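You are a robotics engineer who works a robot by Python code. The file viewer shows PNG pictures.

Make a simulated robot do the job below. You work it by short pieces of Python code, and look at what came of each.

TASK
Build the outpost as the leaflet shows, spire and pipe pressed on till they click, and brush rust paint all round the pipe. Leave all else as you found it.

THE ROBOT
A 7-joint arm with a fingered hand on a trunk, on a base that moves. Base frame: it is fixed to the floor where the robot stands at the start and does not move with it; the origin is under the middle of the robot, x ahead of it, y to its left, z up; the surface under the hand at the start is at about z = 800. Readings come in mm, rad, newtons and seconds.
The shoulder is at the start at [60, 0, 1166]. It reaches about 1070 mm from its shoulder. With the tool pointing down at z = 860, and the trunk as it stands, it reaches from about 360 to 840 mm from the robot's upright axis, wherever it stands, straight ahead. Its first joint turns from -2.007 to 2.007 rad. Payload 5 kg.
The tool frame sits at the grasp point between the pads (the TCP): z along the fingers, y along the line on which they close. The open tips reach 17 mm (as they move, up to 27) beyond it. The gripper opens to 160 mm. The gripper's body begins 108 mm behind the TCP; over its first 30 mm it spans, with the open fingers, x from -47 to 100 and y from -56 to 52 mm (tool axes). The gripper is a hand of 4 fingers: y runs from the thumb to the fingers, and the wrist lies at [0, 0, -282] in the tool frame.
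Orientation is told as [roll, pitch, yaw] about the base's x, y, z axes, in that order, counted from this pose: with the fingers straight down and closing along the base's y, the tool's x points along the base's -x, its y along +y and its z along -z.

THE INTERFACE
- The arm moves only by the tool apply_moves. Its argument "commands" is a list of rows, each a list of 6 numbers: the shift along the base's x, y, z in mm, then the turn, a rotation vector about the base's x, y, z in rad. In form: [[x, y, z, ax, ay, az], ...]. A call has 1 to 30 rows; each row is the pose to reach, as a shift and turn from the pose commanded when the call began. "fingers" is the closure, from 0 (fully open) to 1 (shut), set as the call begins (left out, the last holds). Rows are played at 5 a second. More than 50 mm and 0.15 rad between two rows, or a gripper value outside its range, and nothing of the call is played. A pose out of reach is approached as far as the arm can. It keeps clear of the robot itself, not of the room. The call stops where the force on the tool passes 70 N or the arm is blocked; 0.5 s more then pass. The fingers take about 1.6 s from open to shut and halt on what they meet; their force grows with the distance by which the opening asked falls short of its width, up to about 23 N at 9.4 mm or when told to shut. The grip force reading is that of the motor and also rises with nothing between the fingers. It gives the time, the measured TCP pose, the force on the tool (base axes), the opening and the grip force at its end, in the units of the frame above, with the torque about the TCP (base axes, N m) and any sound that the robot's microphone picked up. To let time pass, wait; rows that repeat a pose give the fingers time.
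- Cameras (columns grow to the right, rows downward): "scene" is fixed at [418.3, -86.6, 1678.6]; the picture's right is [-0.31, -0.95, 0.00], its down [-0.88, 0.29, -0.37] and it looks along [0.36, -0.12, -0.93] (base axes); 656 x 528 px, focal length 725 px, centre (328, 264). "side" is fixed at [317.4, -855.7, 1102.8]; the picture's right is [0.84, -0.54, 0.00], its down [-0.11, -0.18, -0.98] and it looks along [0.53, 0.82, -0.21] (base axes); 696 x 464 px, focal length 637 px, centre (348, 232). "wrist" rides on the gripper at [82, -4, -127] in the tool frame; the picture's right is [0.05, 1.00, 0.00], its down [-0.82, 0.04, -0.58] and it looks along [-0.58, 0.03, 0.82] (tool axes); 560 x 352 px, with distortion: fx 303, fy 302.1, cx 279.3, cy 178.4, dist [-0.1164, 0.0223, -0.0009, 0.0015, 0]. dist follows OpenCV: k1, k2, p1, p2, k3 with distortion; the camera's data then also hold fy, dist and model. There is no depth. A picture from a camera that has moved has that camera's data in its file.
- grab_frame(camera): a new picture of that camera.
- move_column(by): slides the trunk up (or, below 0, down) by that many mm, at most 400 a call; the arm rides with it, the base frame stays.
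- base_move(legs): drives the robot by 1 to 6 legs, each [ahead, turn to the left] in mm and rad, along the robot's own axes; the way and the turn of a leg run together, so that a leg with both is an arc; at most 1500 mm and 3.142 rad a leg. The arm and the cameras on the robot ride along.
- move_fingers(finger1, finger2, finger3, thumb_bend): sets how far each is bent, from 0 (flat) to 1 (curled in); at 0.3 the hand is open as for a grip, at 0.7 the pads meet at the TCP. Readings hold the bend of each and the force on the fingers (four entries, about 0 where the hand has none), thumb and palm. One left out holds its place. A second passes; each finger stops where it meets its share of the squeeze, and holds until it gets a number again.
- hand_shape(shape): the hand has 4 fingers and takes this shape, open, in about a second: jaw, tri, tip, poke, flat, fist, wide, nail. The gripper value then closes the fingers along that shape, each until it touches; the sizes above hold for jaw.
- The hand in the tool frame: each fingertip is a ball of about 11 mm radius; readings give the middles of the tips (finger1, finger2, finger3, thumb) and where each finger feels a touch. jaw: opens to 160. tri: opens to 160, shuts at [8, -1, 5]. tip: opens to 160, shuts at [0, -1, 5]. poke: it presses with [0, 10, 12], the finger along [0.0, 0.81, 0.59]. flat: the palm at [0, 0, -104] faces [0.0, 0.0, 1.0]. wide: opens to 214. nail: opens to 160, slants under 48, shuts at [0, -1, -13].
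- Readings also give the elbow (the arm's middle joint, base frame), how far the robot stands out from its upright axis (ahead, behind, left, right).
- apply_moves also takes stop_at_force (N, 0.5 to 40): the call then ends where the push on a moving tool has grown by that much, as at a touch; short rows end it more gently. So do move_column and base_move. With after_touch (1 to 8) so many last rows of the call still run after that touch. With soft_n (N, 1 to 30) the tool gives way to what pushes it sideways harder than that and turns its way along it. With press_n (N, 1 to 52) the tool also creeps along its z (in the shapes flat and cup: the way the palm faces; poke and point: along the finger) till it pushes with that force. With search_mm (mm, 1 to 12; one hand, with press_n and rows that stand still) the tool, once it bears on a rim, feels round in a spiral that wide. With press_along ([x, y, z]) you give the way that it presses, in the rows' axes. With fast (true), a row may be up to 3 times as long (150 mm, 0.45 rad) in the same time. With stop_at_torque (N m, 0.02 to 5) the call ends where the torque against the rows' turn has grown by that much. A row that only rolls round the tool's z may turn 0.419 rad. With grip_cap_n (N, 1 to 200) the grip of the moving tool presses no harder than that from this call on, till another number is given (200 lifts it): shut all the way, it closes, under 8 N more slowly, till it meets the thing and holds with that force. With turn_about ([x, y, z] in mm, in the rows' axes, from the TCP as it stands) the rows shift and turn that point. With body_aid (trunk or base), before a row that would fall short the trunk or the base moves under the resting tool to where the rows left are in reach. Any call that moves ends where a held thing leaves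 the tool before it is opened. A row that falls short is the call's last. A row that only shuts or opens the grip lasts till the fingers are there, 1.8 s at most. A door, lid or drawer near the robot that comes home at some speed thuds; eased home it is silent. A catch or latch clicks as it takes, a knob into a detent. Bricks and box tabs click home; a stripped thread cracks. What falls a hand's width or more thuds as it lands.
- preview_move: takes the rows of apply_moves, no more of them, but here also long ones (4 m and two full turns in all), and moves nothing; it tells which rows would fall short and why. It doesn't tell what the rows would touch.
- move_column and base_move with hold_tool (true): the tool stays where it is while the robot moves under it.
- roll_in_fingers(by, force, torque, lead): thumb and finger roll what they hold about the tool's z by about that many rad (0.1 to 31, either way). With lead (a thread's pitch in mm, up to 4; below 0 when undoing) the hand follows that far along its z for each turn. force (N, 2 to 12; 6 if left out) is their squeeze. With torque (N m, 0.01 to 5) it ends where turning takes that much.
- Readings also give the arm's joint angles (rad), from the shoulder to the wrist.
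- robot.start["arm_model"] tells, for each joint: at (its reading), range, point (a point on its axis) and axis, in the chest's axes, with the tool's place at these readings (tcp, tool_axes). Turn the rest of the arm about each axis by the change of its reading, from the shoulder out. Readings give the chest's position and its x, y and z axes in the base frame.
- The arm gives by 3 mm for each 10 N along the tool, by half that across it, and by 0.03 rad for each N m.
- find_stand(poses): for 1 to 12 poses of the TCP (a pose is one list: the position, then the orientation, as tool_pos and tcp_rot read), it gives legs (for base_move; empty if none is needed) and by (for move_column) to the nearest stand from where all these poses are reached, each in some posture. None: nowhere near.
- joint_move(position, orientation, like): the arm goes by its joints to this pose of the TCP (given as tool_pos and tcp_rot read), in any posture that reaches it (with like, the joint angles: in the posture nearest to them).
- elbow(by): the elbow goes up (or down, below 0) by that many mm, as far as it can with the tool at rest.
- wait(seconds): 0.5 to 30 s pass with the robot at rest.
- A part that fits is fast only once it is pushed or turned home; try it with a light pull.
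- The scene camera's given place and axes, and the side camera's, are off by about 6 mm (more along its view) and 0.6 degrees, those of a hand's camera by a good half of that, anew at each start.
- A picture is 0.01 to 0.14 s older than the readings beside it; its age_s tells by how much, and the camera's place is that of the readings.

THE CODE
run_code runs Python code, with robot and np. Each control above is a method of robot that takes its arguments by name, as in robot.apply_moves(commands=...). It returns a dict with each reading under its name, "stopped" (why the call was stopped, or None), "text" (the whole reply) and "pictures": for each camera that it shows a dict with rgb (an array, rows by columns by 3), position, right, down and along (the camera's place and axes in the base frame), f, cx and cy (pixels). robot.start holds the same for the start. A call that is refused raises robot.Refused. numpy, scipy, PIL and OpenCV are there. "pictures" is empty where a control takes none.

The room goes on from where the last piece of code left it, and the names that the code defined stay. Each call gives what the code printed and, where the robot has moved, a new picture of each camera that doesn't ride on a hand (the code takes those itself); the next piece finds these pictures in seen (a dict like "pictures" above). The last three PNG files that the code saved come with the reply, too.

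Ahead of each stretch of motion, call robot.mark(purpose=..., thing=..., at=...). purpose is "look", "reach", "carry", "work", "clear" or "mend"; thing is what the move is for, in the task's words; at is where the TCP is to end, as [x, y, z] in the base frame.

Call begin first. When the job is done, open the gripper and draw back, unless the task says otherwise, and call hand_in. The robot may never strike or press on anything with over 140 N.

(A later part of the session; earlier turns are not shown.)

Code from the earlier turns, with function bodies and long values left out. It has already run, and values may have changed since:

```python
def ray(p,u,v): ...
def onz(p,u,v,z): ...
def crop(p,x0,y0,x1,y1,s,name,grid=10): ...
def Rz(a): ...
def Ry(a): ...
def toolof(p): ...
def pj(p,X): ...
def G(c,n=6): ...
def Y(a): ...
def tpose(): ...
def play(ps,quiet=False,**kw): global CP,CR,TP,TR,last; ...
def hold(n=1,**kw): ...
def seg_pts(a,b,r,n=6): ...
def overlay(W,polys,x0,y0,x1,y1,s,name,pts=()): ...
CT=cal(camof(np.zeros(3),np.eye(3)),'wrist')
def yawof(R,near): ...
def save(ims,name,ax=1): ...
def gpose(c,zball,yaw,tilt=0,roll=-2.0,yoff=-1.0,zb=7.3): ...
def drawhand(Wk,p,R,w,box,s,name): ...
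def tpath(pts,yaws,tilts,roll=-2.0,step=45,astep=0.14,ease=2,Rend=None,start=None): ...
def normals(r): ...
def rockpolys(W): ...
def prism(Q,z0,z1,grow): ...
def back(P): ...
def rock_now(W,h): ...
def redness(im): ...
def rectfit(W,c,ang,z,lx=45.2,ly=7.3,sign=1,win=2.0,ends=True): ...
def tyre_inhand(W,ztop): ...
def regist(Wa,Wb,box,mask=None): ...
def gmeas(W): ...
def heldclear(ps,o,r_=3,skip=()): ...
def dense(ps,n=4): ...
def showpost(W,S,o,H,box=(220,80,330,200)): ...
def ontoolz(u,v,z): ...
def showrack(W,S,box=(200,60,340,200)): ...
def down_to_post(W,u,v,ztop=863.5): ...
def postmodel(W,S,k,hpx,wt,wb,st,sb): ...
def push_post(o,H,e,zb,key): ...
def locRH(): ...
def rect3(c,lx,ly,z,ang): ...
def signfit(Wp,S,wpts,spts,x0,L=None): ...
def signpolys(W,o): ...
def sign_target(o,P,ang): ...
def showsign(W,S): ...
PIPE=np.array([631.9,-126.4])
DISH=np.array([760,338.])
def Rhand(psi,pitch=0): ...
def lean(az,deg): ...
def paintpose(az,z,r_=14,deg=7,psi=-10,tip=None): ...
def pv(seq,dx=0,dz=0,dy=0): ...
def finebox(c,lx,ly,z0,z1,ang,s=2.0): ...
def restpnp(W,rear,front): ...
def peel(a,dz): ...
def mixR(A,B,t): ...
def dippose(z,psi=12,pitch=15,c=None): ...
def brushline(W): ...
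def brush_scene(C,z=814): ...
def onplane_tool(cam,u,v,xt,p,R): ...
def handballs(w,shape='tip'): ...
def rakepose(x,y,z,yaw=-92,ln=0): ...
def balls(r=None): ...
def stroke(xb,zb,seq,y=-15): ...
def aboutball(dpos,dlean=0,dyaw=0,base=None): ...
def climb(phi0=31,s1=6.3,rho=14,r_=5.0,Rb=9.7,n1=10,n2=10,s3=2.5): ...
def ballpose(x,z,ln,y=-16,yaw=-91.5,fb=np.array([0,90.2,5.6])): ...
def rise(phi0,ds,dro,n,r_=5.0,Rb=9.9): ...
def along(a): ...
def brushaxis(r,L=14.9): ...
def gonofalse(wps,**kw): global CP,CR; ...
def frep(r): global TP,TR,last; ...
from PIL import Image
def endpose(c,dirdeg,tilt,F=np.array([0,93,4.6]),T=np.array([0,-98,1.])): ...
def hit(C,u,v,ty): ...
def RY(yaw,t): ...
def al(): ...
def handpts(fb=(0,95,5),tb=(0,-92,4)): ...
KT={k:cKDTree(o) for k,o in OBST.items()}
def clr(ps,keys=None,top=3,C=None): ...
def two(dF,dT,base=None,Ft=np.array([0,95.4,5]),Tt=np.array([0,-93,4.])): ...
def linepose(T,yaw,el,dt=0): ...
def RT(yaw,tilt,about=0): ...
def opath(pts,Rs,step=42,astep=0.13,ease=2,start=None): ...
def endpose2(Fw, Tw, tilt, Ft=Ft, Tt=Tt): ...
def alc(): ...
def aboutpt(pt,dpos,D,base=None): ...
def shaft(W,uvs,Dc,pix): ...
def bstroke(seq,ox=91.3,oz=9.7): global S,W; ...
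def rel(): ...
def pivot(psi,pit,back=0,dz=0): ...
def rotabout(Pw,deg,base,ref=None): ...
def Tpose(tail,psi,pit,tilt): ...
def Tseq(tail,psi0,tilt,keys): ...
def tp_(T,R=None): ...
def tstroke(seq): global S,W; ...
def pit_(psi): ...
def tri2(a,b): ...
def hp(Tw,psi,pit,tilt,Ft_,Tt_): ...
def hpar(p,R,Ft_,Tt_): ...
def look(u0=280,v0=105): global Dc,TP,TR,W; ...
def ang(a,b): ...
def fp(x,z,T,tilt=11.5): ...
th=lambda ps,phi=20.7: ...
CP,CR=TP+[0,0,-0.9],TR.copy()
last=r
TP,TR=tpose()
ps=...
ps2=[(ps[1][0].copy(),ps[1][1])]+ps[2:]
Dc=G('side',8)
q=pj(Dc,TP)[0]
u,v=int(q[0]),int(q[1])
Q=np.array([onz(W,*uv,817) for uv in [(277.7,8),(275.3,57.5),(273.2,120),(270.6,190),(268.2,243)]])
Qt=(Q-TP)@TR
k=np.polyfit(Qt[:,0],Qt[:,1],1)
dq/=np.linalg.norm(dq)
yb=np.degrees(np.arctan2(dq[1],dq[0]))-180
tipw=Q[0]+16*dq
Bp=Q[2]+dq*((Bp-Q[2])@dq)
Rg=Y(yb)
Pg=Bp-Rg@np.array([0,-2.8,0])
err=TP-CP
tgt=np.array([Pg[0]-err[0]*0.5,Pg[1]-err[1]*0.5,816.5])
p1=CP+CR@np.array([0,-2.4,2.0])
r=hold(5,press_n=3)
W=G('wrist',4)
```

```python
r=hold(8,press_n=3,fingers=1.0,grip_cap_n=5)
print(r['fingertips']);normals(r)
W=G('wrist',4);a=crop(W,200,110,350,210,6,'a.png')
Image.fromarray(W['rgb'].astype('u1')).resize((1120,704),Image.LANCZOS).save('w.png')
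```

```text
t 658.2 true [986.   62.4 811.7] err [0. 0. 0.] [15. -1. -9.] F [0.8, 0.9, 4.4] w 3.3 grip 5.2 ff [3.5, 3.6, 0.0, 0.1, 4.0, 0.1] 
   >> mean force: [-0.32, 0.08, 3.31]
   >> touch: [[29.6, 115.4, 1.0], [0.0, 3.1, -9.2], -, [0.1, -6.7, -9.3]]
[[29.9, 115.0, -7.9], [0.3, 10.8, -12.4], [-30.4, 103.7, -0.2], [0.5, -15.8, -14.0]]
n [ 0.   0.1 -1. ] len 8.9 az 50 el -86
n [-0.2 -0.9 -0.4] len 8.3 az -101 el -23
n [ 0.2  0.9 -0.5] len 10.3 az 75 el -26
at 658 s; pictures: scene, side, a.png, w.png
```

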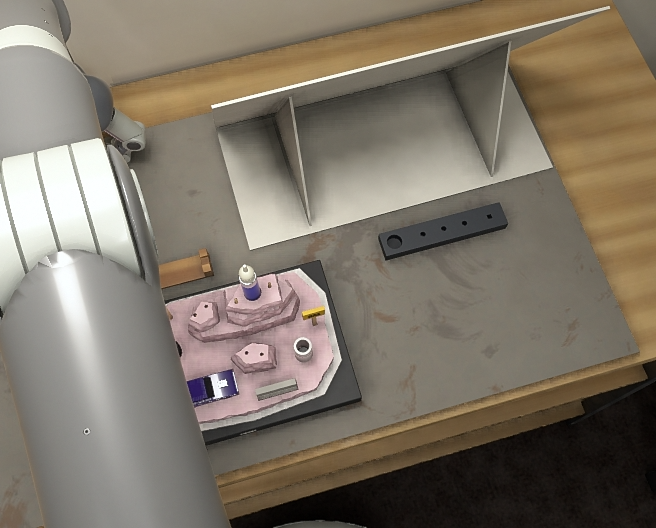

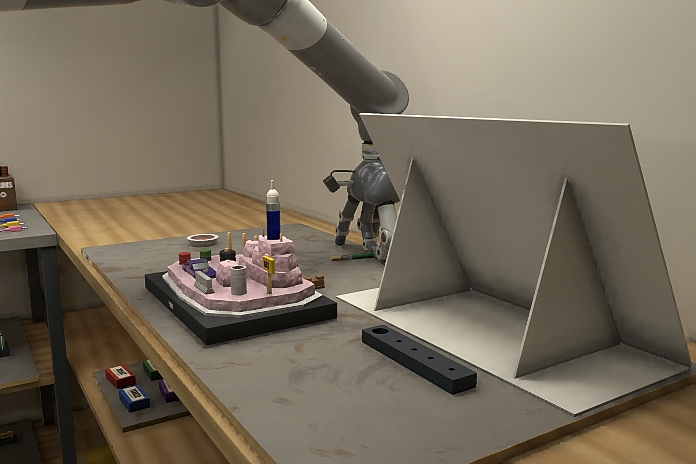

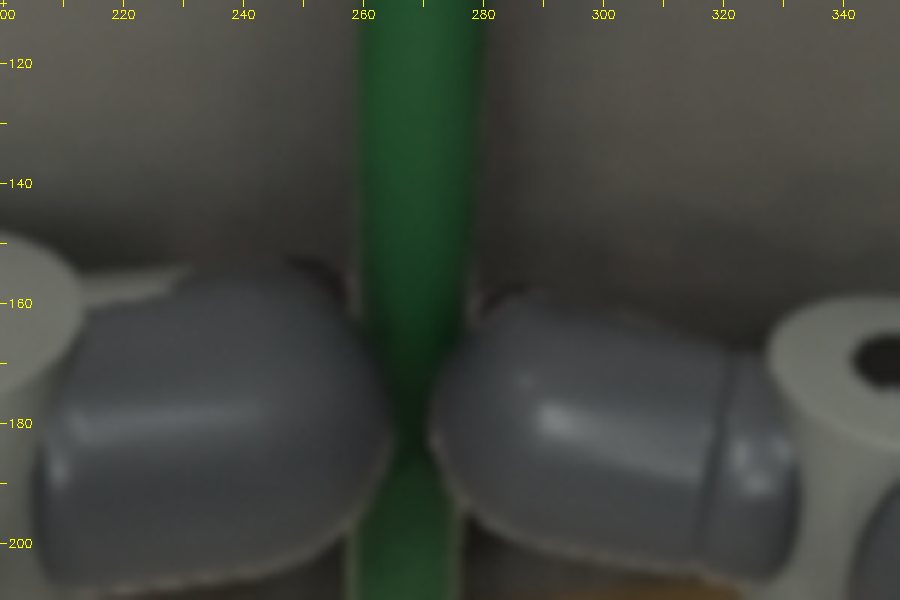

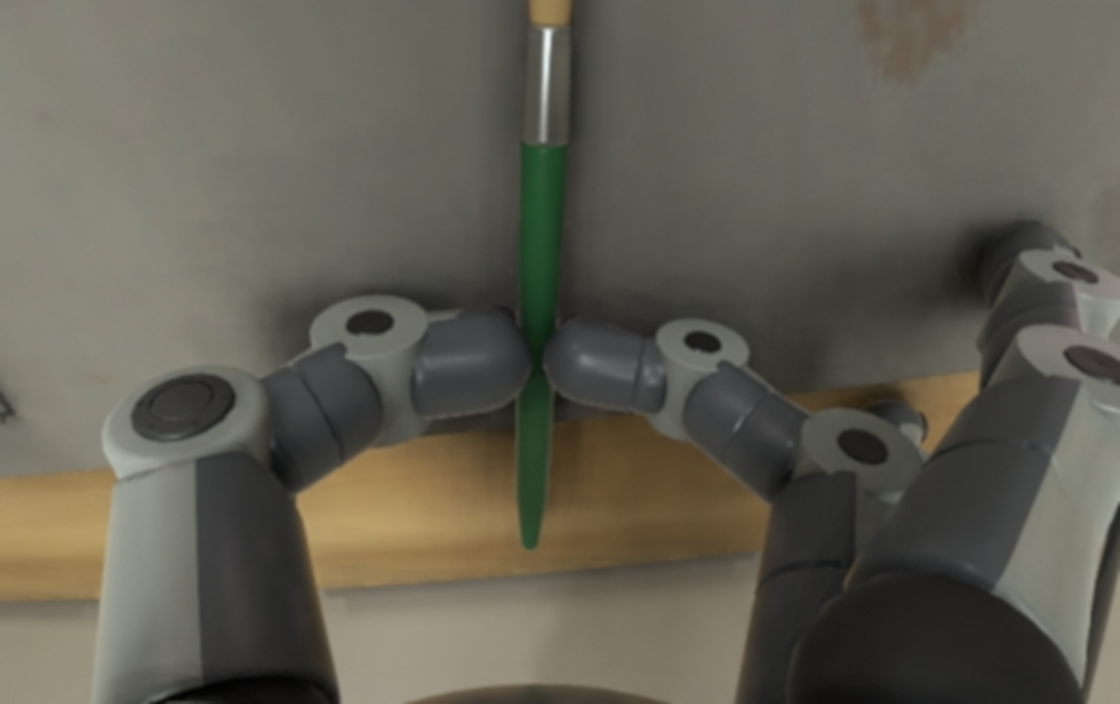

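```python
g=robot.grab_frame(camera='wrist');print(g['text']);print(last['text'])
Dc=G('side',8);q=pj(Dc,TP)[0];u,v=int(q[0]),int(q[1]);crop(Dc,u-60,v-50,u+50,v+24,10,'d.png')
W=G('wrist',4);Image.fromarray(W['rgb'].astype('u1')).resize((1120,704),Image.LANCZOS).save('w.png')
```

```text
taken
clock: 658.2
tool_pos: [988.1, 62.8, 810.8]
tcp_rot: [0.015, 0.0, -0.228]
force: [0.8, 0.9, 4.4]
mean force: [-0.32, 0.08, 3.31]
torque: [0.36, 0.02, -0.05]
width: 3.3
grip_force: 5.2
shape: nail
bend: [0.11, 0.74, 0.19, 0.86]
finger forces: [3.5, 3.6, 0.0, 0.1, 4.0, 0.1]
fingertips: [[29.9, 115.0, -7.9], [0.3, 10.8, -12.4], [-30.4, 103.7, -0.2], [0.5, -15.8, -14.0]]
touch: [[29.6, 115.4, 1.0], [0.0, 3.1, -9.2], -, [0.1, -6.7, -9.3]]
joint angles: [-0.009, 1.306, 0.166, 0.845, -0.494, 1.171, -1.515]
elbow: [638.6, 11.6, 1269.0]
joints allow a turn about the tool's z of: [5.061, -1.571]
trunk travel left (down, up): [-816.0, 174.0]
robot x, y, heading: [195.5, 1.8, 0.004]
stands out: [860.0, 302.0, 345.0, 345.0]
chest position: [193.6, -0.0, 1207.2]
chest axes: [[1.0, 0.0015, 0.0002], [-0.0015, 1.0, -0.0001], [-0.0002, 0.0001, 1.0]]
at 658 s; pictures: d.png, w.png
```

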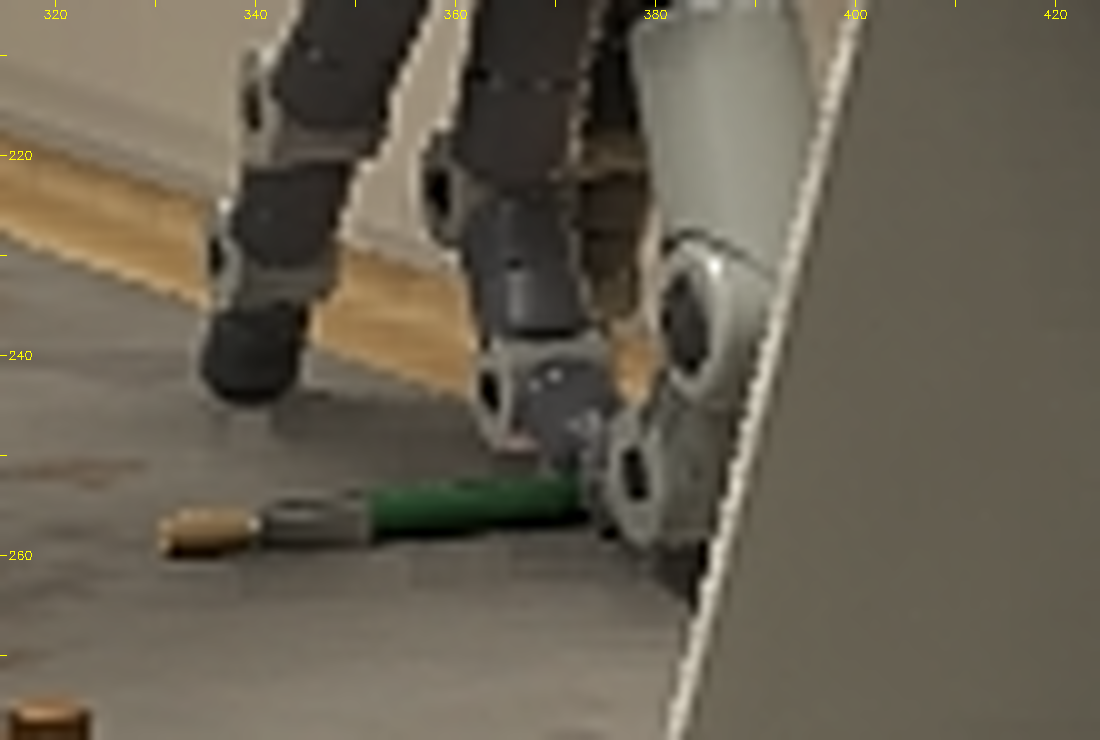

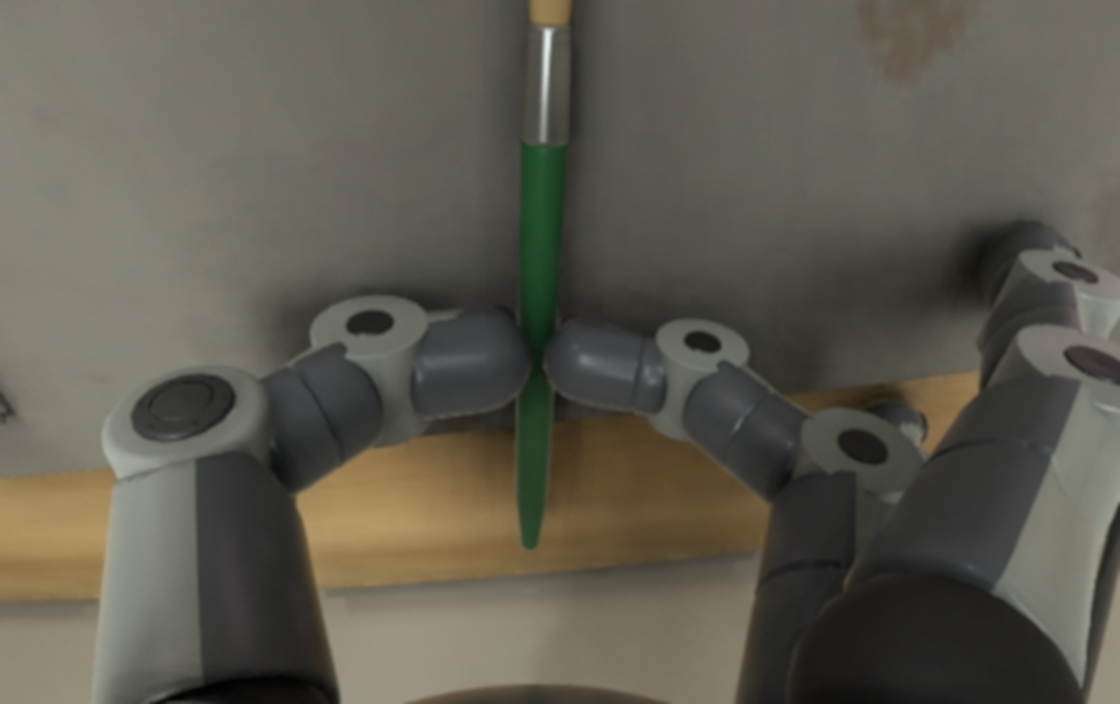

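```python
robot.mark(purpose='carry',thing='brush',at=[986,62,832])
p0=CP.copy();r=play([(p0+[0,0,z],CR) for z in (5,13,21)]+[(p0+[0,0,21],CR)]*2)
def chk():
    global W,Dc
    print(last['fingertips'],[l for l in last['text'].split('\n') if l.startswith('bend')]);normals(last)
    Dc=G('side',6);q=pj(Dc,TP)[0];u,v=int(q[0]),int(q[1]);crop(Dc,max(0,u-60),max(0,v-50),u+50,v+34,10,'d.png')
    W=G('wrist',4);Image.fromarray(W['rgb'].astype('u1')).resize((1120,704),Image.LANCZOS).save('w.png')
chk()
```

```text
t 659.3 true [987.2  61.  831.2] err [ 1.2 -1.3 -1.4] [ 4. -2. -8.] F [-0.7, -0.7, -1.0] w 2.0 grip 4.9 ff [0.0, 3.8, 0.1, 0.1, 4.0, 0.0] 
   >> mean force: [-0.34, -0.16, 0.05]
   >> touch: [-, [-0.2, 3.0, -3.3], -, [0.3, -6.2, -3.8]]
[[30.3, 101.3, 0.4], [-0.3, 10.1, -12.4], [-29.7, 102.0, 1.7], [0.5, -15.8, -14.0]] ['bend: [0.22, 0.74, 0.22, 0.86]']
n [-0.1 -0.6 -0.8] len 11.5 az -104 el -52
n [ 0.2  0.7 -0.7] len 14.0 az 76 el -46
at 659 s; pictures: scene, side, d.png, w.png
```

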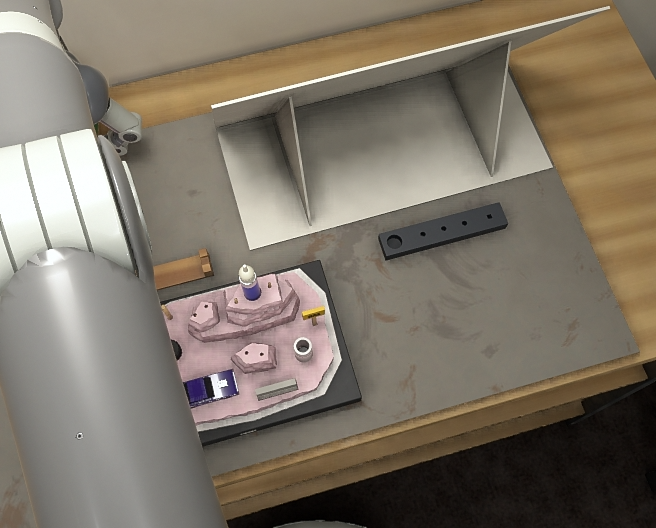

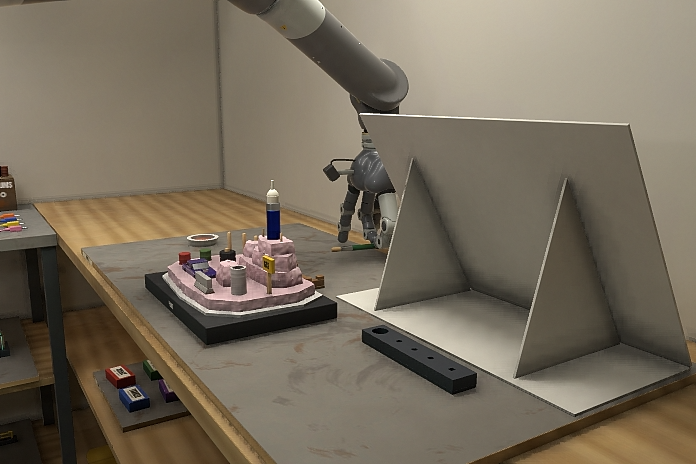

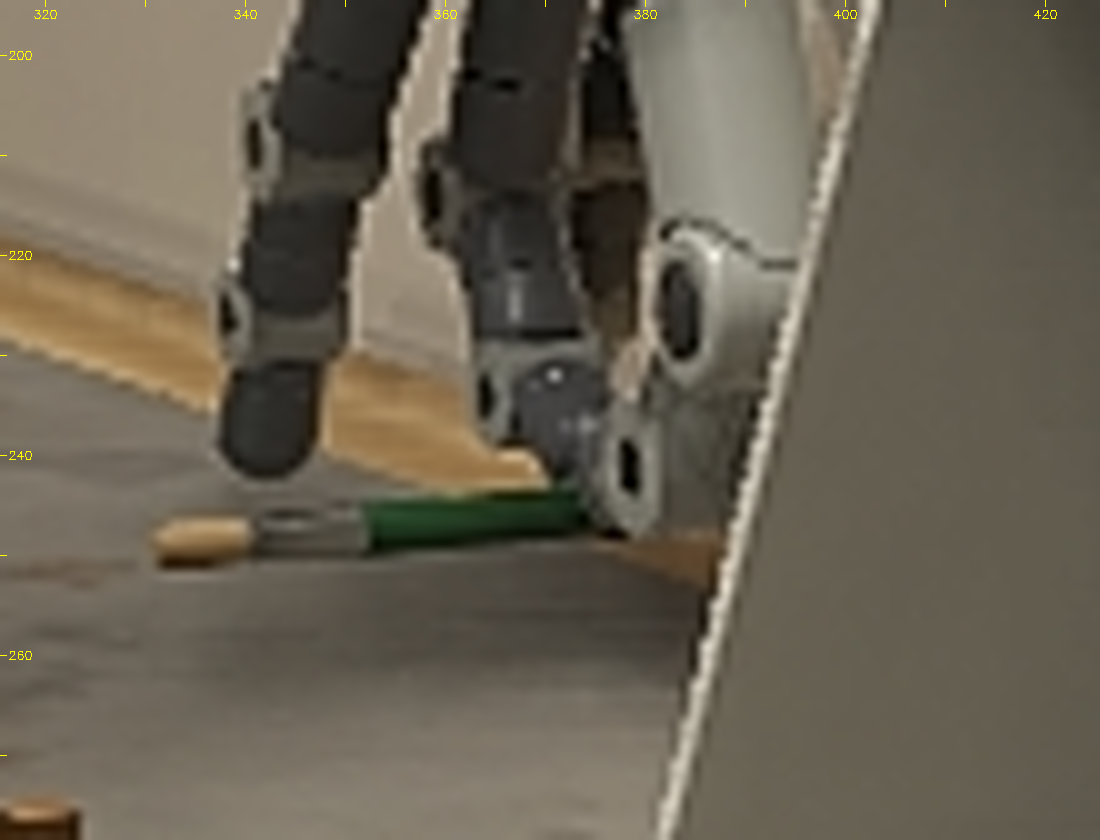

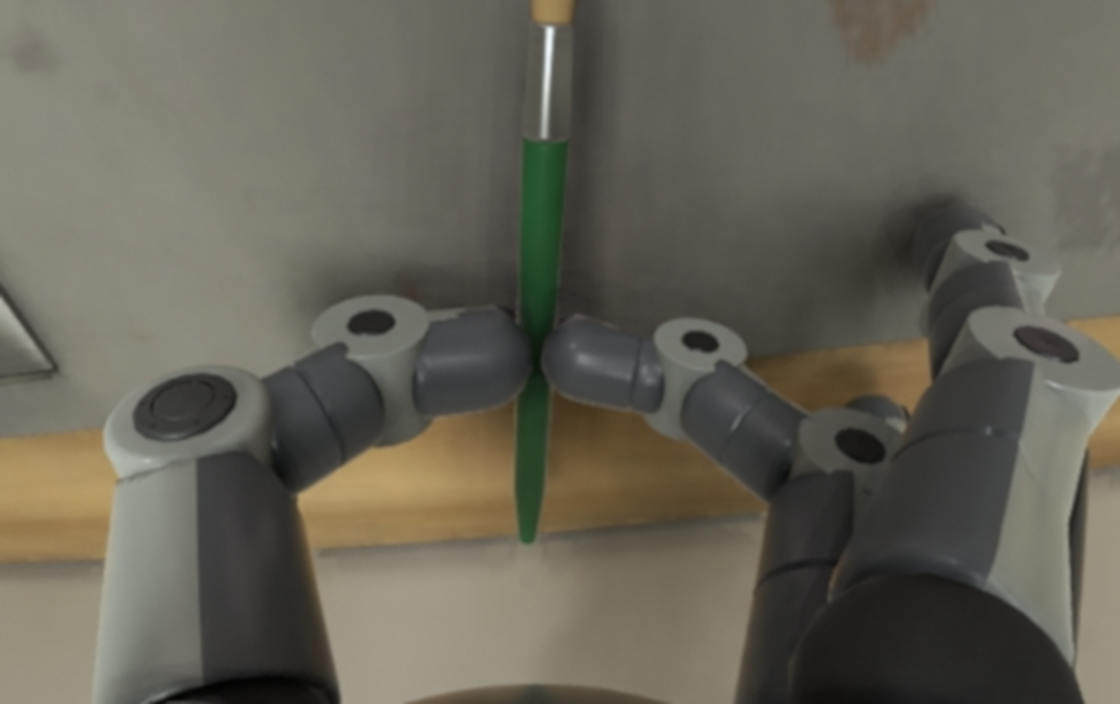

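```python
Wp=W
p0=CP.copy();r=play([(p0+[-1,0,z],CR) for z in (1,2,3,4,5,6)],fingers=1.0,grip_cap_n=8)
chk()
a=crop(Wp,225,0,315,290,3,'a.png');b=crop(W,225,0,315,290,3,'b.png');save([a,b],'b.png')
```

```text
t 660.8 true [985.5  59.9 835.9] err [ 0.5 -2.5 -2.8] [ 2. -4. -9.] F [-0.5, -0.1, 0.5] w 1.8 grip 8.2 ff [0.0, 6.4, 0.1, 0.0, 6.7, 0.0] 
   >> touch: [-, [0.8, 3.5, -3.2], -, [0.1, -5.2, -2.5]]
[[30.4, 94.7, 4.2], [-0.3, 10.1, -12.4], [-30.2, 95.4, 3.9], [0.5, -15.8, -14.0]] ['bend: [0.27, 0.74, 0.26, 0.86]']
n [-0.2 -0.5 -0.8] len 11.4 az -112 el -54
n [ 0.2  0.7 -0.7] len 15.6 az 75 el -47
at 661 s; pictures: scene, side, w.png, a.png, b.png
```

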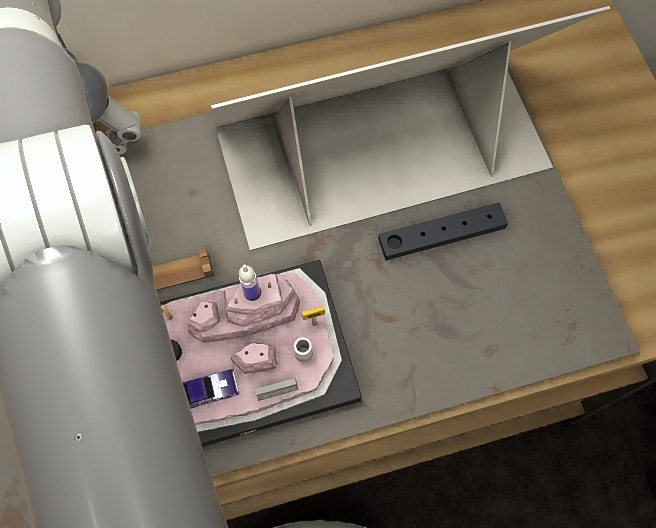

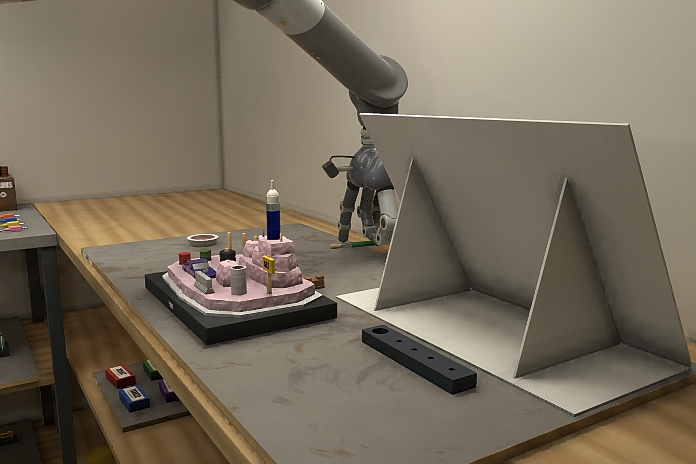

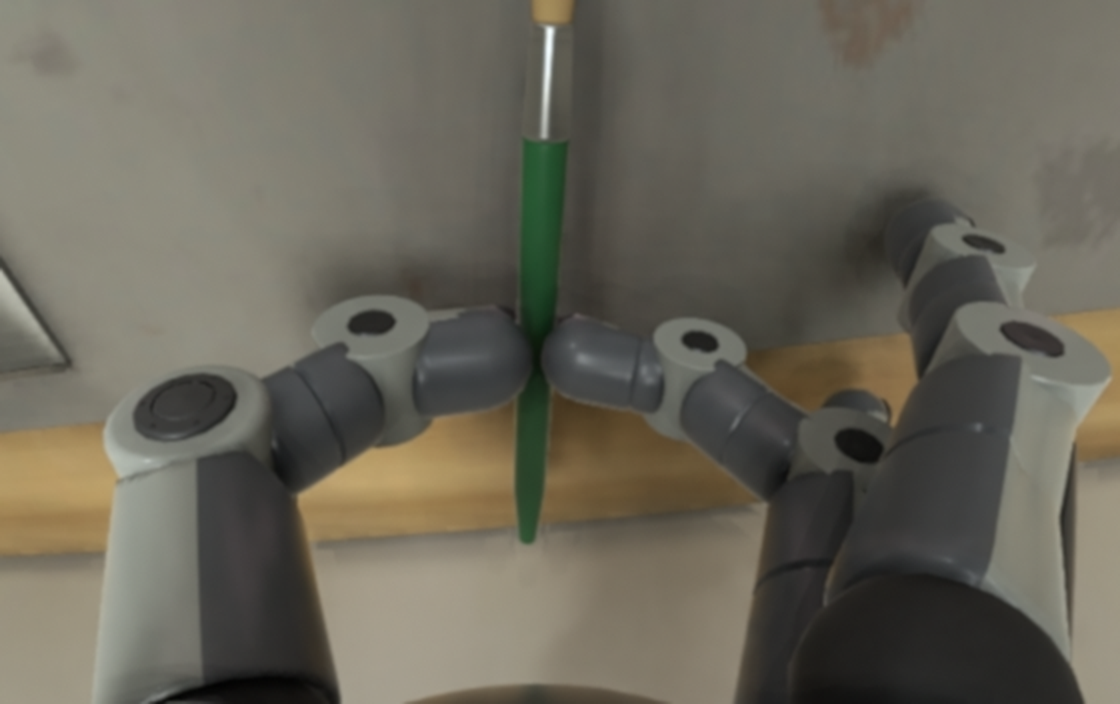

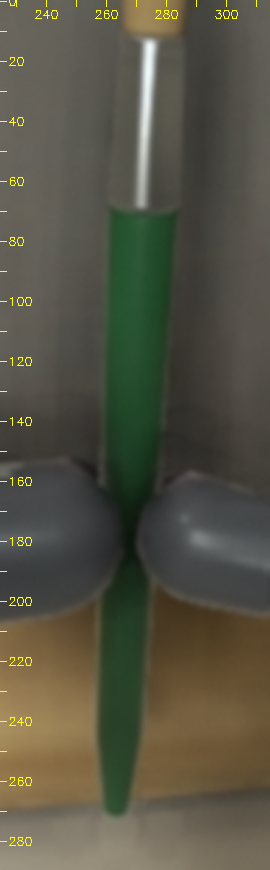

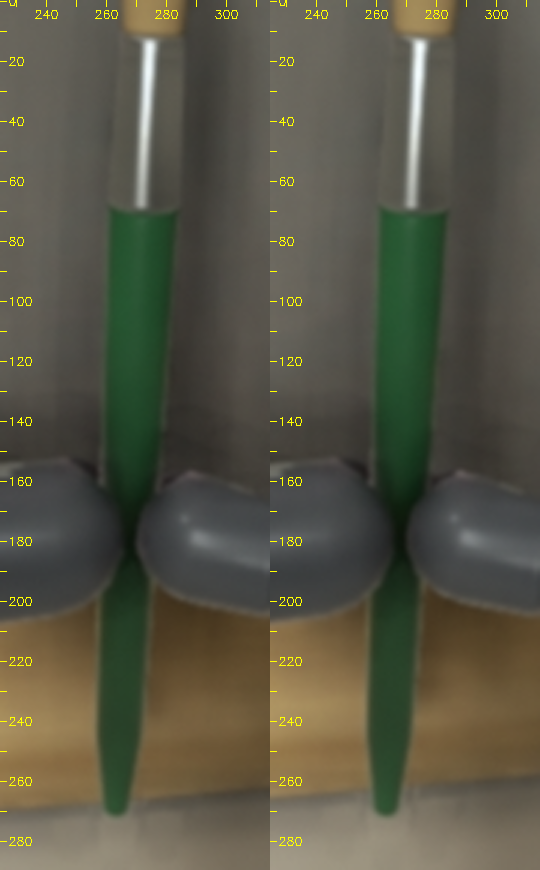

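```python
def tplane(W,u,v,ax,val):
    p,R=toolof(W);o,dd=ray(W,u,v);o=R.T@(o-p);dd=R.T@dd;return o+dd*(val-o[ax])/dd[ax]
for z in (-3,-4.5,-6): print(z,[tplane(W,*uv,2,z).round(1) for uv in [(276.3,12.3),(272.6,69.7),(263.3,271.5)]])
for uv,xx in [((185.5,161),13),((85,201),15),((349.5,171),11),((429,221.5),12)]: print('knuckle',tplane(W,*uv,0,xx).round(1))
print('rim',[tplane(W,*uv,0,13).round(1) for uv in [(156,165),(214,158),(185,147.5)]],[tplane(W,*uv,0,15).round(1) for uv in [(52,218),(133,200),(90,183)]])
RH1=np.array([[0,0,1.],[0,1,0],[-1,0,0]])
def Rh(psi,pitch=0): return Rz(psi)@Ry(pitch)@RH1
TIP=np.array([88.,-0.8,-4.5])
def dipp(z,psi=25,pitch=25,c=None):
    R=Rh(psi,pitch);return np.array([*(DISH if c is None else c),z])-R@TIP,R
def pp(az,z,r_=14,deg=6,psi=-10,c=None):
    c=PIPE if c is None else c
    R=lean(az,deg)@Rh(psi);P=np.array([*(c+r_*np.array([np.cos(np.radians(az)),np.sin(np.radians(az))])),z]);return P-R@TIP,R
seq=[(np.array([900,150,930.]),Rh(5,70)),dipp(870),dipp(816),dipp(900),(np.array([690,130,1030.]),Rh(10,15)),pp(180,930),pp(180,860),pp(90,860),pp(0,860),pp(-90,860),pp(-180,860)]
for dx,dz in [(0,0),(0,-130),(105,0),(105,-70),(105,-137),(195,0),(195,-70)]:
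    print(dx,dz,pv(seq,dx=dx,dz=dz)[:260])
```

```text
-3 [array([69.5, -4.2, -3. ]), array([47.9, -4.6, -3. ]), array([-81.2,  -5.8,  -3. ])]
-4.5 [array([69.7, -4.2, -4.5]), array([48.3, -4.6, -4.5]), array([-79.2,  -5.7,  -4.5])]
-6 [array([69.8, -4.2, -6. ]), array([48.8, -4.6, -6. ]), array([-77.2,  -5.7,  -6. ])]
knuckle [ 13.  -39.7 -19.9]
knuckle [ 15.  -67.2 -50.9]
knuckle [ 11.   30.3 -19.2]
knuckle [ 12.   53.  -50.9]
rim [array([ 13. , -51.2, -23.8]), array([ 13. , -28.2, -16.6]), array([ 13. , -42.8,  -8.6])] [array([ 15. , -74. , -60.2]), array([ 15. , -50.5, -49.1]), array([ 15. , -70.7, -40.7])]
0 0 would fall short: row 5, 6, 7, 8, 9, 10, 11 (row 5: joint 4 at its end (1 is at the shoulder); short by 118.0 mm and 0.14 rad
0 -130 every row is in reach
105 0 would fall short: row 6, 7 (row 6: joint 4 at its end (1 is at the shoulder); short by 251.0 mm and 0.506 rad
105 -70 every row is in reach
105 -137 every row is in reach
195 0 every row is in reach
195 -70 every row is in reach
at 661 s; pictures: scene, side
```

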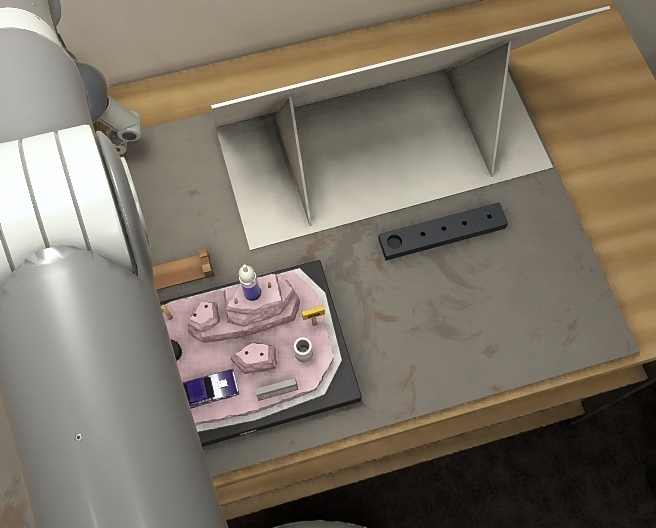

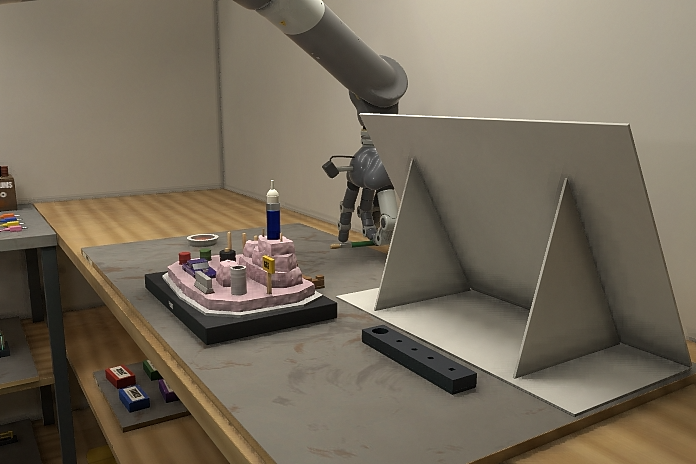

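```python
def tplane(u,v,ax,val):
    o,dd=ray(CT,u,v);return o+dd*(val-o[ax])/dd[ax]
for z in (-3,-4.5,-6): print(z,[tplane(*uv,2,z).round(1) for uv in [(276.3,12.3),(272.6,69.7),(263.3,271.5)]])
for uv,xx in [((185.5,161),13),((85,201),15),((349.5,171),11),((429,221.5),12)]: print('knuckle',tplane(*uv,0,xx).round(1))
print('rim',[tplane(*uv,0,13).round(1) for uv in [(156,165),(214,158),(185,147.5)]],[tplane(*uv,0,15).round(1) for uv in [(52,218),(133,200),(90,183)]])
print('ball px',pj(CT,[[0.3,-15.8,-14],[0,10.1,-12.4]]))
Dc=G('side',10);TP,TR=tpose();pts=np.array([[88,-1,-4.5],[72,-1,-4.5],[49.5,-1.3,-4.5],[30.4,94.7,4.2]])
overlay(Dc,[],320,225,390,262,16,'d.png',pts=[TP+TR@p for p in pts])
```

```text
-3 [array([71.6, -0.6, -3. ]), array([49.4, -1. , -3. ]), array([-83.9,  -1.2,  -3. ])]
-4.5 [array([71.7, -0.6, -4.5]), array([49.8, -0.9, -4.5]), array([-81.9,  -1.1,  -4.5])]
-6 [array([71.9, -0.6, -6. ]), array([50.2, -0.9, -6. ]), array([-79.9,  -1.1,  -6. ])]
knuckle [ 13.  -36.9 -20. ]
knuckle [ 15.  -65.2 -52.1]
knuckle [ 11.   35.6 -18.5]
knuckle [ 12.   59.5 -51.1]
rim [array([ 13. , -48.6, -24.2]), array([ 13. , -25. , -16.5]), array([ 13. , -40.1,  -8.5])] [array([ 15. , -72.2, -61.6]), array([ 15. , -48.1, -50. ]), array([ 15. , -68.8, -41.6])]
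ball px [[236.  178.9]
 [290.4 180.1]]
at 661 s; pictures: d.png
```

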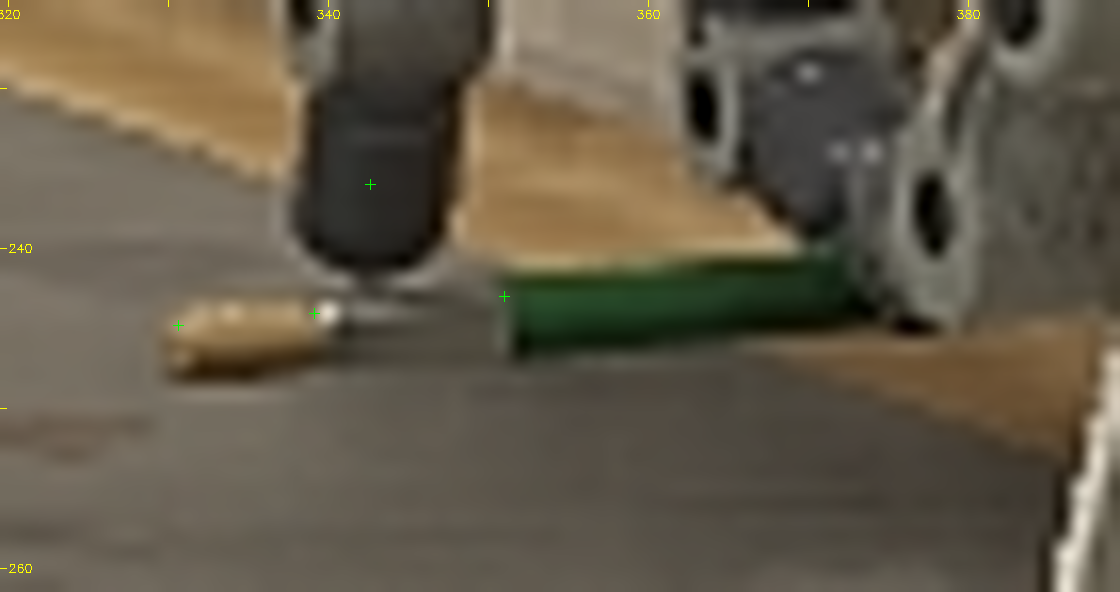

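```python
TIP=np.array([88.,-0.5,-4.5])
def tp(P,R): return np.array(P,float)-R@TIP,R
def hb_nail():
    B=[]
    ch=[([(0,-15.8,-14),(0,-37,-20),(0,-65,-52),(0,-45,-108)],13.5),([(0,10,-12.4),(0,35.6,-18.5),(0,59.5,-51),(0,45,-108)],12)]+[([(x,95,4),(x,90,-20),(x,75,-56),(x,45,-108)],11.5) for x in(-30,30)]
    for c,r_ in ch:
        for i in range(3):B+=seg_pts(c[i],c[i+1],r_)
    B+=[(np.array([0,0,-150.]),62),(np.array([88,0,-130.]),28),(np.array([0,0,-230.]),45),(np.array([0,0,-282.]),55),(np.array([-52,0,-140.]),22)]
    return np.array([b[0] for b in B]),np.array([b[1] for b in B])
HN=hb_nail();BR=(np.array([[x,-0.7,-4.5] for x in np.linspace(-80,84,42)]),np.array([5. if x<60 else 4. for x in np.linspace(-80,84,42)]))
print(list(KT.keys()))
def floorz(ps,C=HN):
    P=np.concatenate([p+C[0]@R.T for p,R in ps]);rr=np.tile(C[1],len(ps));dx=np.maximum(528-P[:,0],0);return round(float((np.hypot(dx,np.maximum(P[:,2]-812,0))-rr).min()),1)
def both(ps):
    print('hand',end=' ');clr(ps,C=HN,top=4);print('brush',end=' ');clr(ps,C=BR,top=4);print('mat',floorz(ps),floorz(ps,BR))
ring=[pp(a,z) for a,z in zip(np.arange(180,-181,-45),[860]*9)]
both(ring);both([dipp(816,pitch=p) for p in (25,)]);both([dipp(816,pitch=35)])
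seq=[tp([820,200,930],Rh(10,65)),dipp(860,pitch=30),dipp(816,pitch=30),dipp(860,pitch=30),tp([700,190,915],Rh(15,15)),tp([645,30,915],Rh(3,4)),tp([630,-110,905],Rh(-10,0))]+[pp(a,z) for a,z in [(180,895),(90,885),(0,895),(-90,885),(-180,860),(-90,860),(0,860),(90,860),(180,860)]]
for dx,dz in [(195,0),(175,20),(195,-70),(160,-40),(105,-137),(70,-100),(0,-130),(-30,-100)]:
    print(dx,dz,pv(seq,dx=dx,dz=dz)[:200])
```

```text
['stand', 'skL', 'skR', 'peg', 'foam', 'rockL', 'rockS', 'dish', 'rack', 'cell', 'car', 'slab1', 'slab2', 'rest', 'slab3', 'tower', 'pipe', 'barrier', 'red', 'green', 'p1', 'p2', 'p3', 'sign', 'board', 'foamrear']
hand clear [('slab3', 7.9), ('rockS', 13.8), ('skL', 20.2), ('slab2', 21.3)]
brush clear [('pipe', 0.5), ('foam', 7.6), ('sign', 9.9), ('barrier', 13.6)]
mat 19.3 48.0
hand clear [('dish', 62.3), ('foam', 179.7), ('p1', 184.4), ('red', 184.7)]
brush clear [('dish', 21.4), ('board', 248.0), ('foam', 263.5), ('wall', 275.5)]
mat 29.0 3.6
hand clear [('dish', 57.6), ('foam', 193.9), ('p1', 197.8), ('green', 200.9)]
brush clear [('dish', 18.1), ('board', 248.3), ('wall', 252.8), ('foam', 263.8)]
mat 35.1 3.3
195 0 every row is in reach
175 20 every row is in reach
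195 -70 every row is in reach
160 -40 every row is in reach
105 -137 every row is in reach
70 -100 every row is in reach
0 -130 every row is in reach
-30 -100 every row is in reach
at 661 s; pictures: scene, side
```

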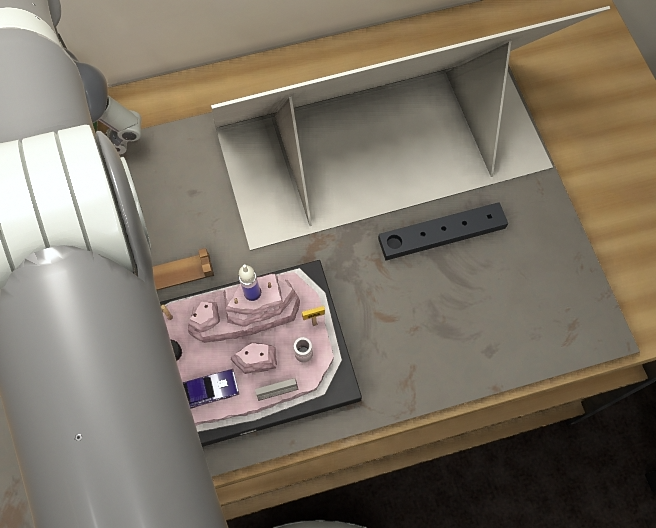

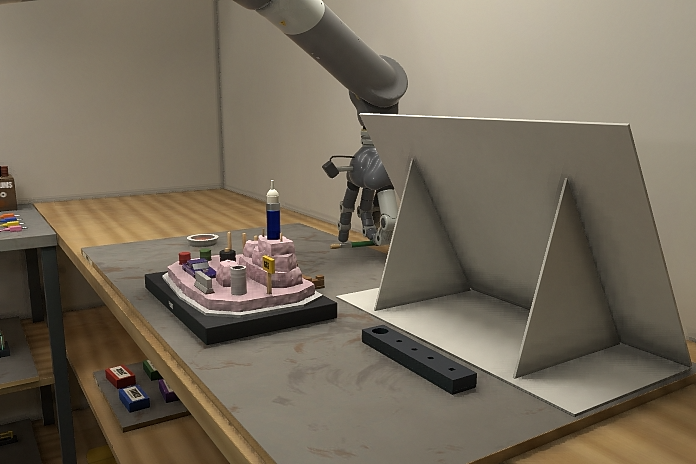

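```python
CP,CR=CP.copy(),CR.copy()
pe,Re=dipp(872,psi=22,pitch=20,c=np.array(DISH)+[195,0])
ps=opath([[985,72,880],[985,190,938],pe],[Rh(-10,86),Rh(6,55),Re],step=34,astep=0.11,ease=3)
print(len(ps),pv(ps));both(ps)
ride=[(pe-[d_,0,0],Re) for d_ in (0,50,100,150,195)];both(ride)
robot.mark(purpose='carry',thing='brush',at=[float(x) for x in pe-[195,0,0]])
r=play(ps+[ps[-1]]);chk()
```

```text
16 every row is in reach
hand clear [('wall', 42.3), ('dish', 85.1), ('stand', 98.4), ('rest', 146.4)]
brush clear [('wall', 30.5), ('rest', 96.6), ('board', 146.0), ('foam', 155.9)]
mat 19.1 33.9
hand clear [('dish', 64.9), ('wall', 107.2), ('p1', 192.4), ('board', 194.7)]
brush clear [('dish', 50.0), ('wall', 91.4), ('board', 251.0), ('foam', 262.3)]
mat 74.9 59.8
t 664.6 true [986.  351.3 949.6] err [-0.6 -0.1 -3.6] [4. 0. 6.] F [0.5, -0.9, 0.5] w 1.3 grip 8.0 ff [0.0, 6.8, 0.0, 0.0, 6.9, 0.0] 
   >> touch: [-, [0.2, 1.6, -3.2], -, [0.0, -8.1, -2.5]]
[[30.4, 94.7, 4.2], [-0.3, 10.1, -12.4], [-30.2, 95.4, 3.9], [0.5, -15.8, -14.0]] ['bend: [0.27, 0.74, 0.26, 0.86]']
n [ 0.9 -0.4 -0.3] len 12.5 az -23 el -17
n [ 0.5  0.8 -0.2] len 13.8 az 57 el -14
at 665 s; pictures: scene, side, d.png, w.png
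```

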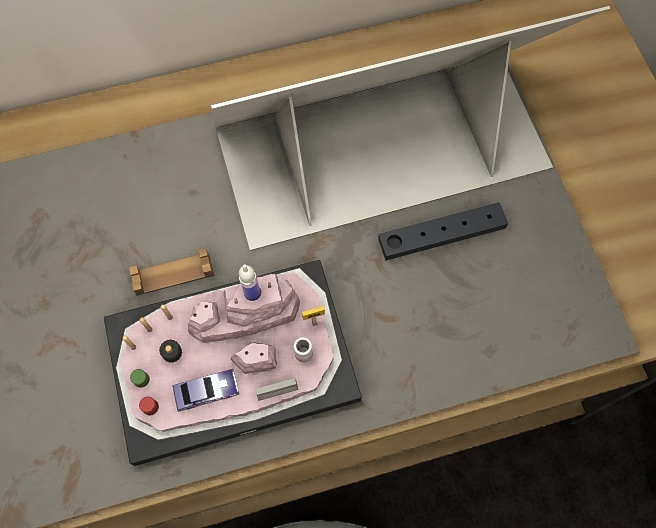

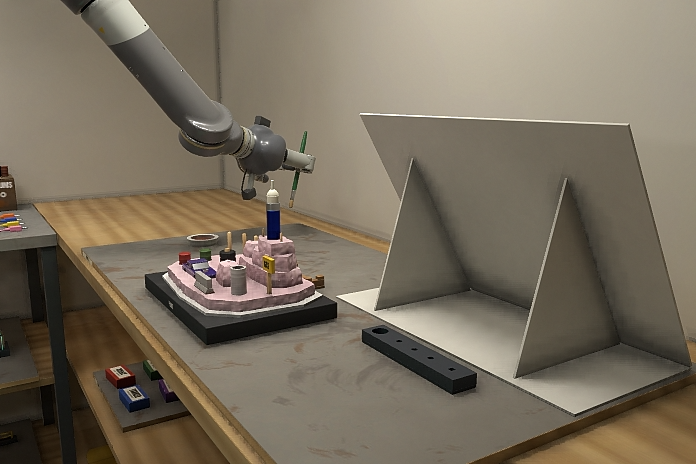

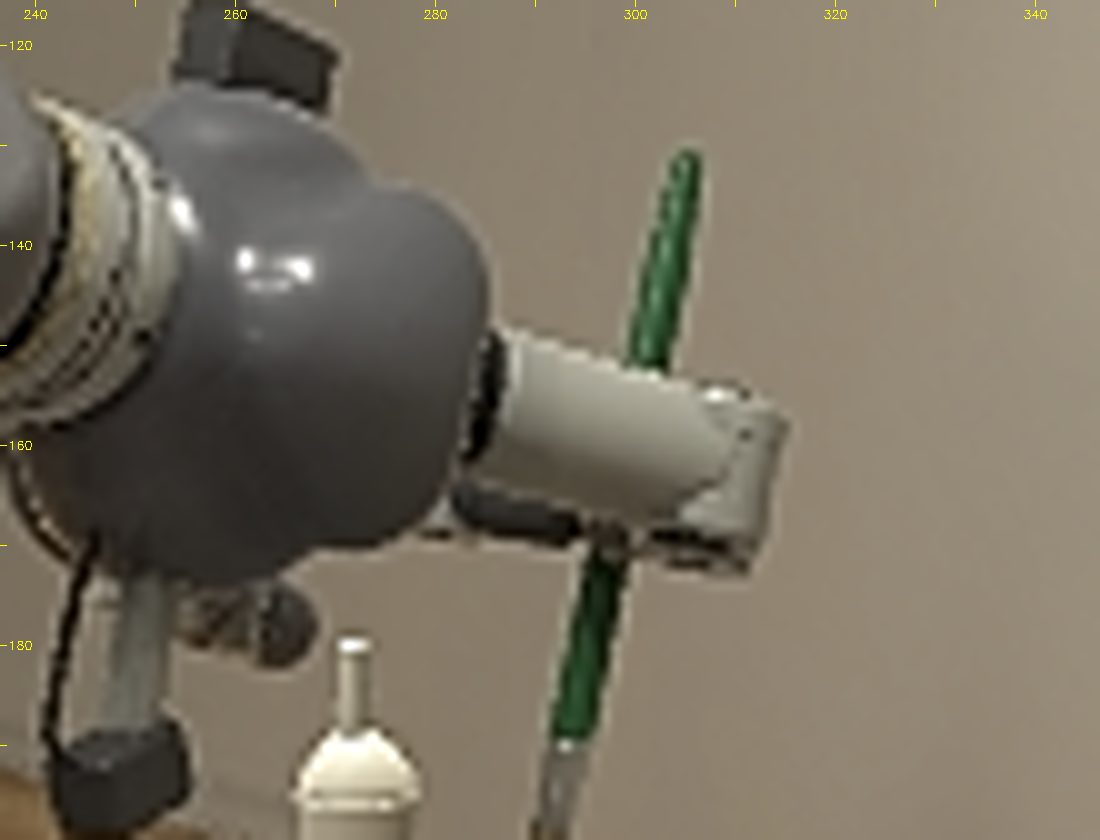

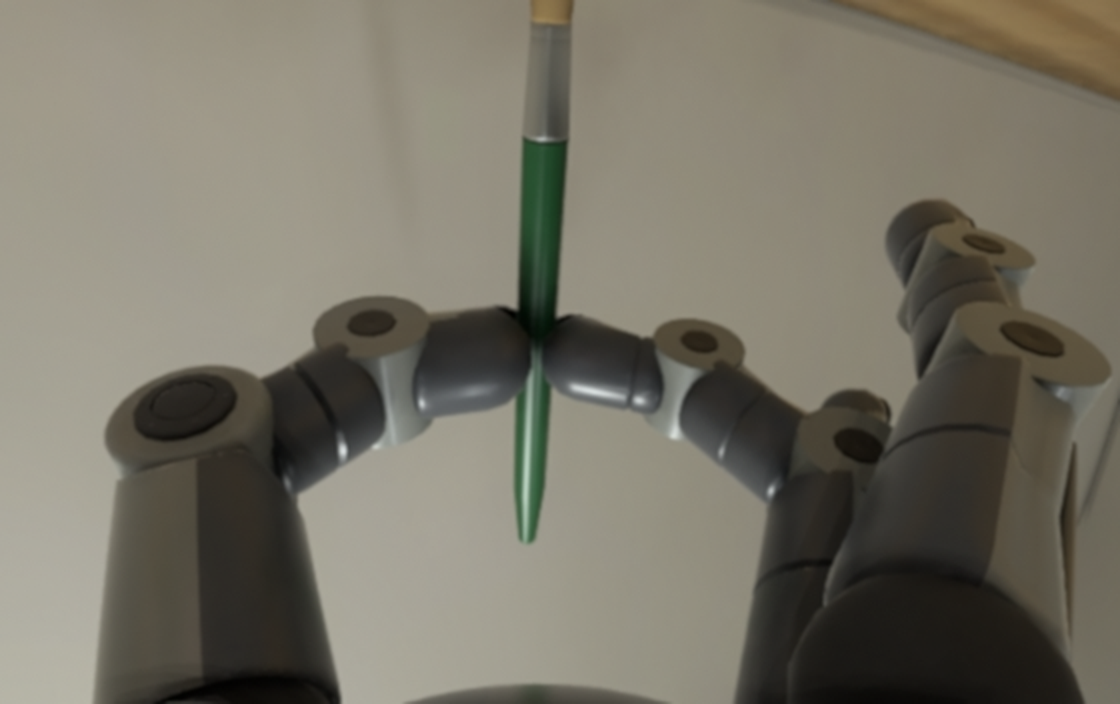

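```python
Sbef=G('scene',12);Dbef=G('side',12)
r=robot.base_move(legs=[[-195,0]]);last=r;TP,TR=tpose();CP,CR=TP.copy(),TR.copy()
print(r['text']);print('tip',(TP+TR@TIP).round(1))
Dc=G('side',10);overlay(Dc,[np.array([[DISH[0]+31*np.cos(a),DISH[1]+31*np.sin(a),824] for a in np.linspace(0,6.28,30)])],170,185,240,255,12,'d.png',pts=[TP+TR@TIP,TP+TR@(TIP-[16,0,0]),TP+TR@(TIP-[38.4,0,0])])
W=G('wrist',4);Image.fromarray(W['rgb'].astype('u1')).resize((1120,704),Image.LANCZOS).save('w.png')
```

```text
clock: 666.2
tool_pos: [796.5, 350.5, 948.8]
tcp_rot: [0.013, -1.226, 0.379]
force: [-0.1, -0.2, 0.8]
torque: [0.02, 0.0, -0.01]
width: 1.3
grip_force: 8.1
shape: nail
bend: [0.27, 0.74, 0.26, 0.86]
finger forces: [0.0, 6.7, 0.1, 0.0, 6.8, 0.0]
fingertips: [[30.4, 94.7, 4.2], [-0.3, 10.1, -12.4], [-30.2, 95.4, 3.9], [0.5, -15.8, -14.0]]
touch: [-, [0.3, 1.6, -3.2], -, [-0.5, -7.5, -2.6]]
joint angles: [-0.949, 1.134, -0.621, 1.707, 0.279, -0.88, -0.761]
elbow: [294.1, 282.0, 1340.5]
trunk travel left (down, up): [-816.0, 174.0]
robot x, y, heading: [3.3, 2.2, 0.001]
stands out: [815.0, 302.0, 460.0, 345.0]
chest position: [2.3, 0.9, 1206.8]
chest axes: [[1.0, 0.0027, -0.0009], [-0.0027, 1.0, -0.0002], [0.0009, 0.0002, 1.0]]
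tip [764.5 338.1 867.8]
at 666 s; pictures: scene, side, d.png, w.png
```

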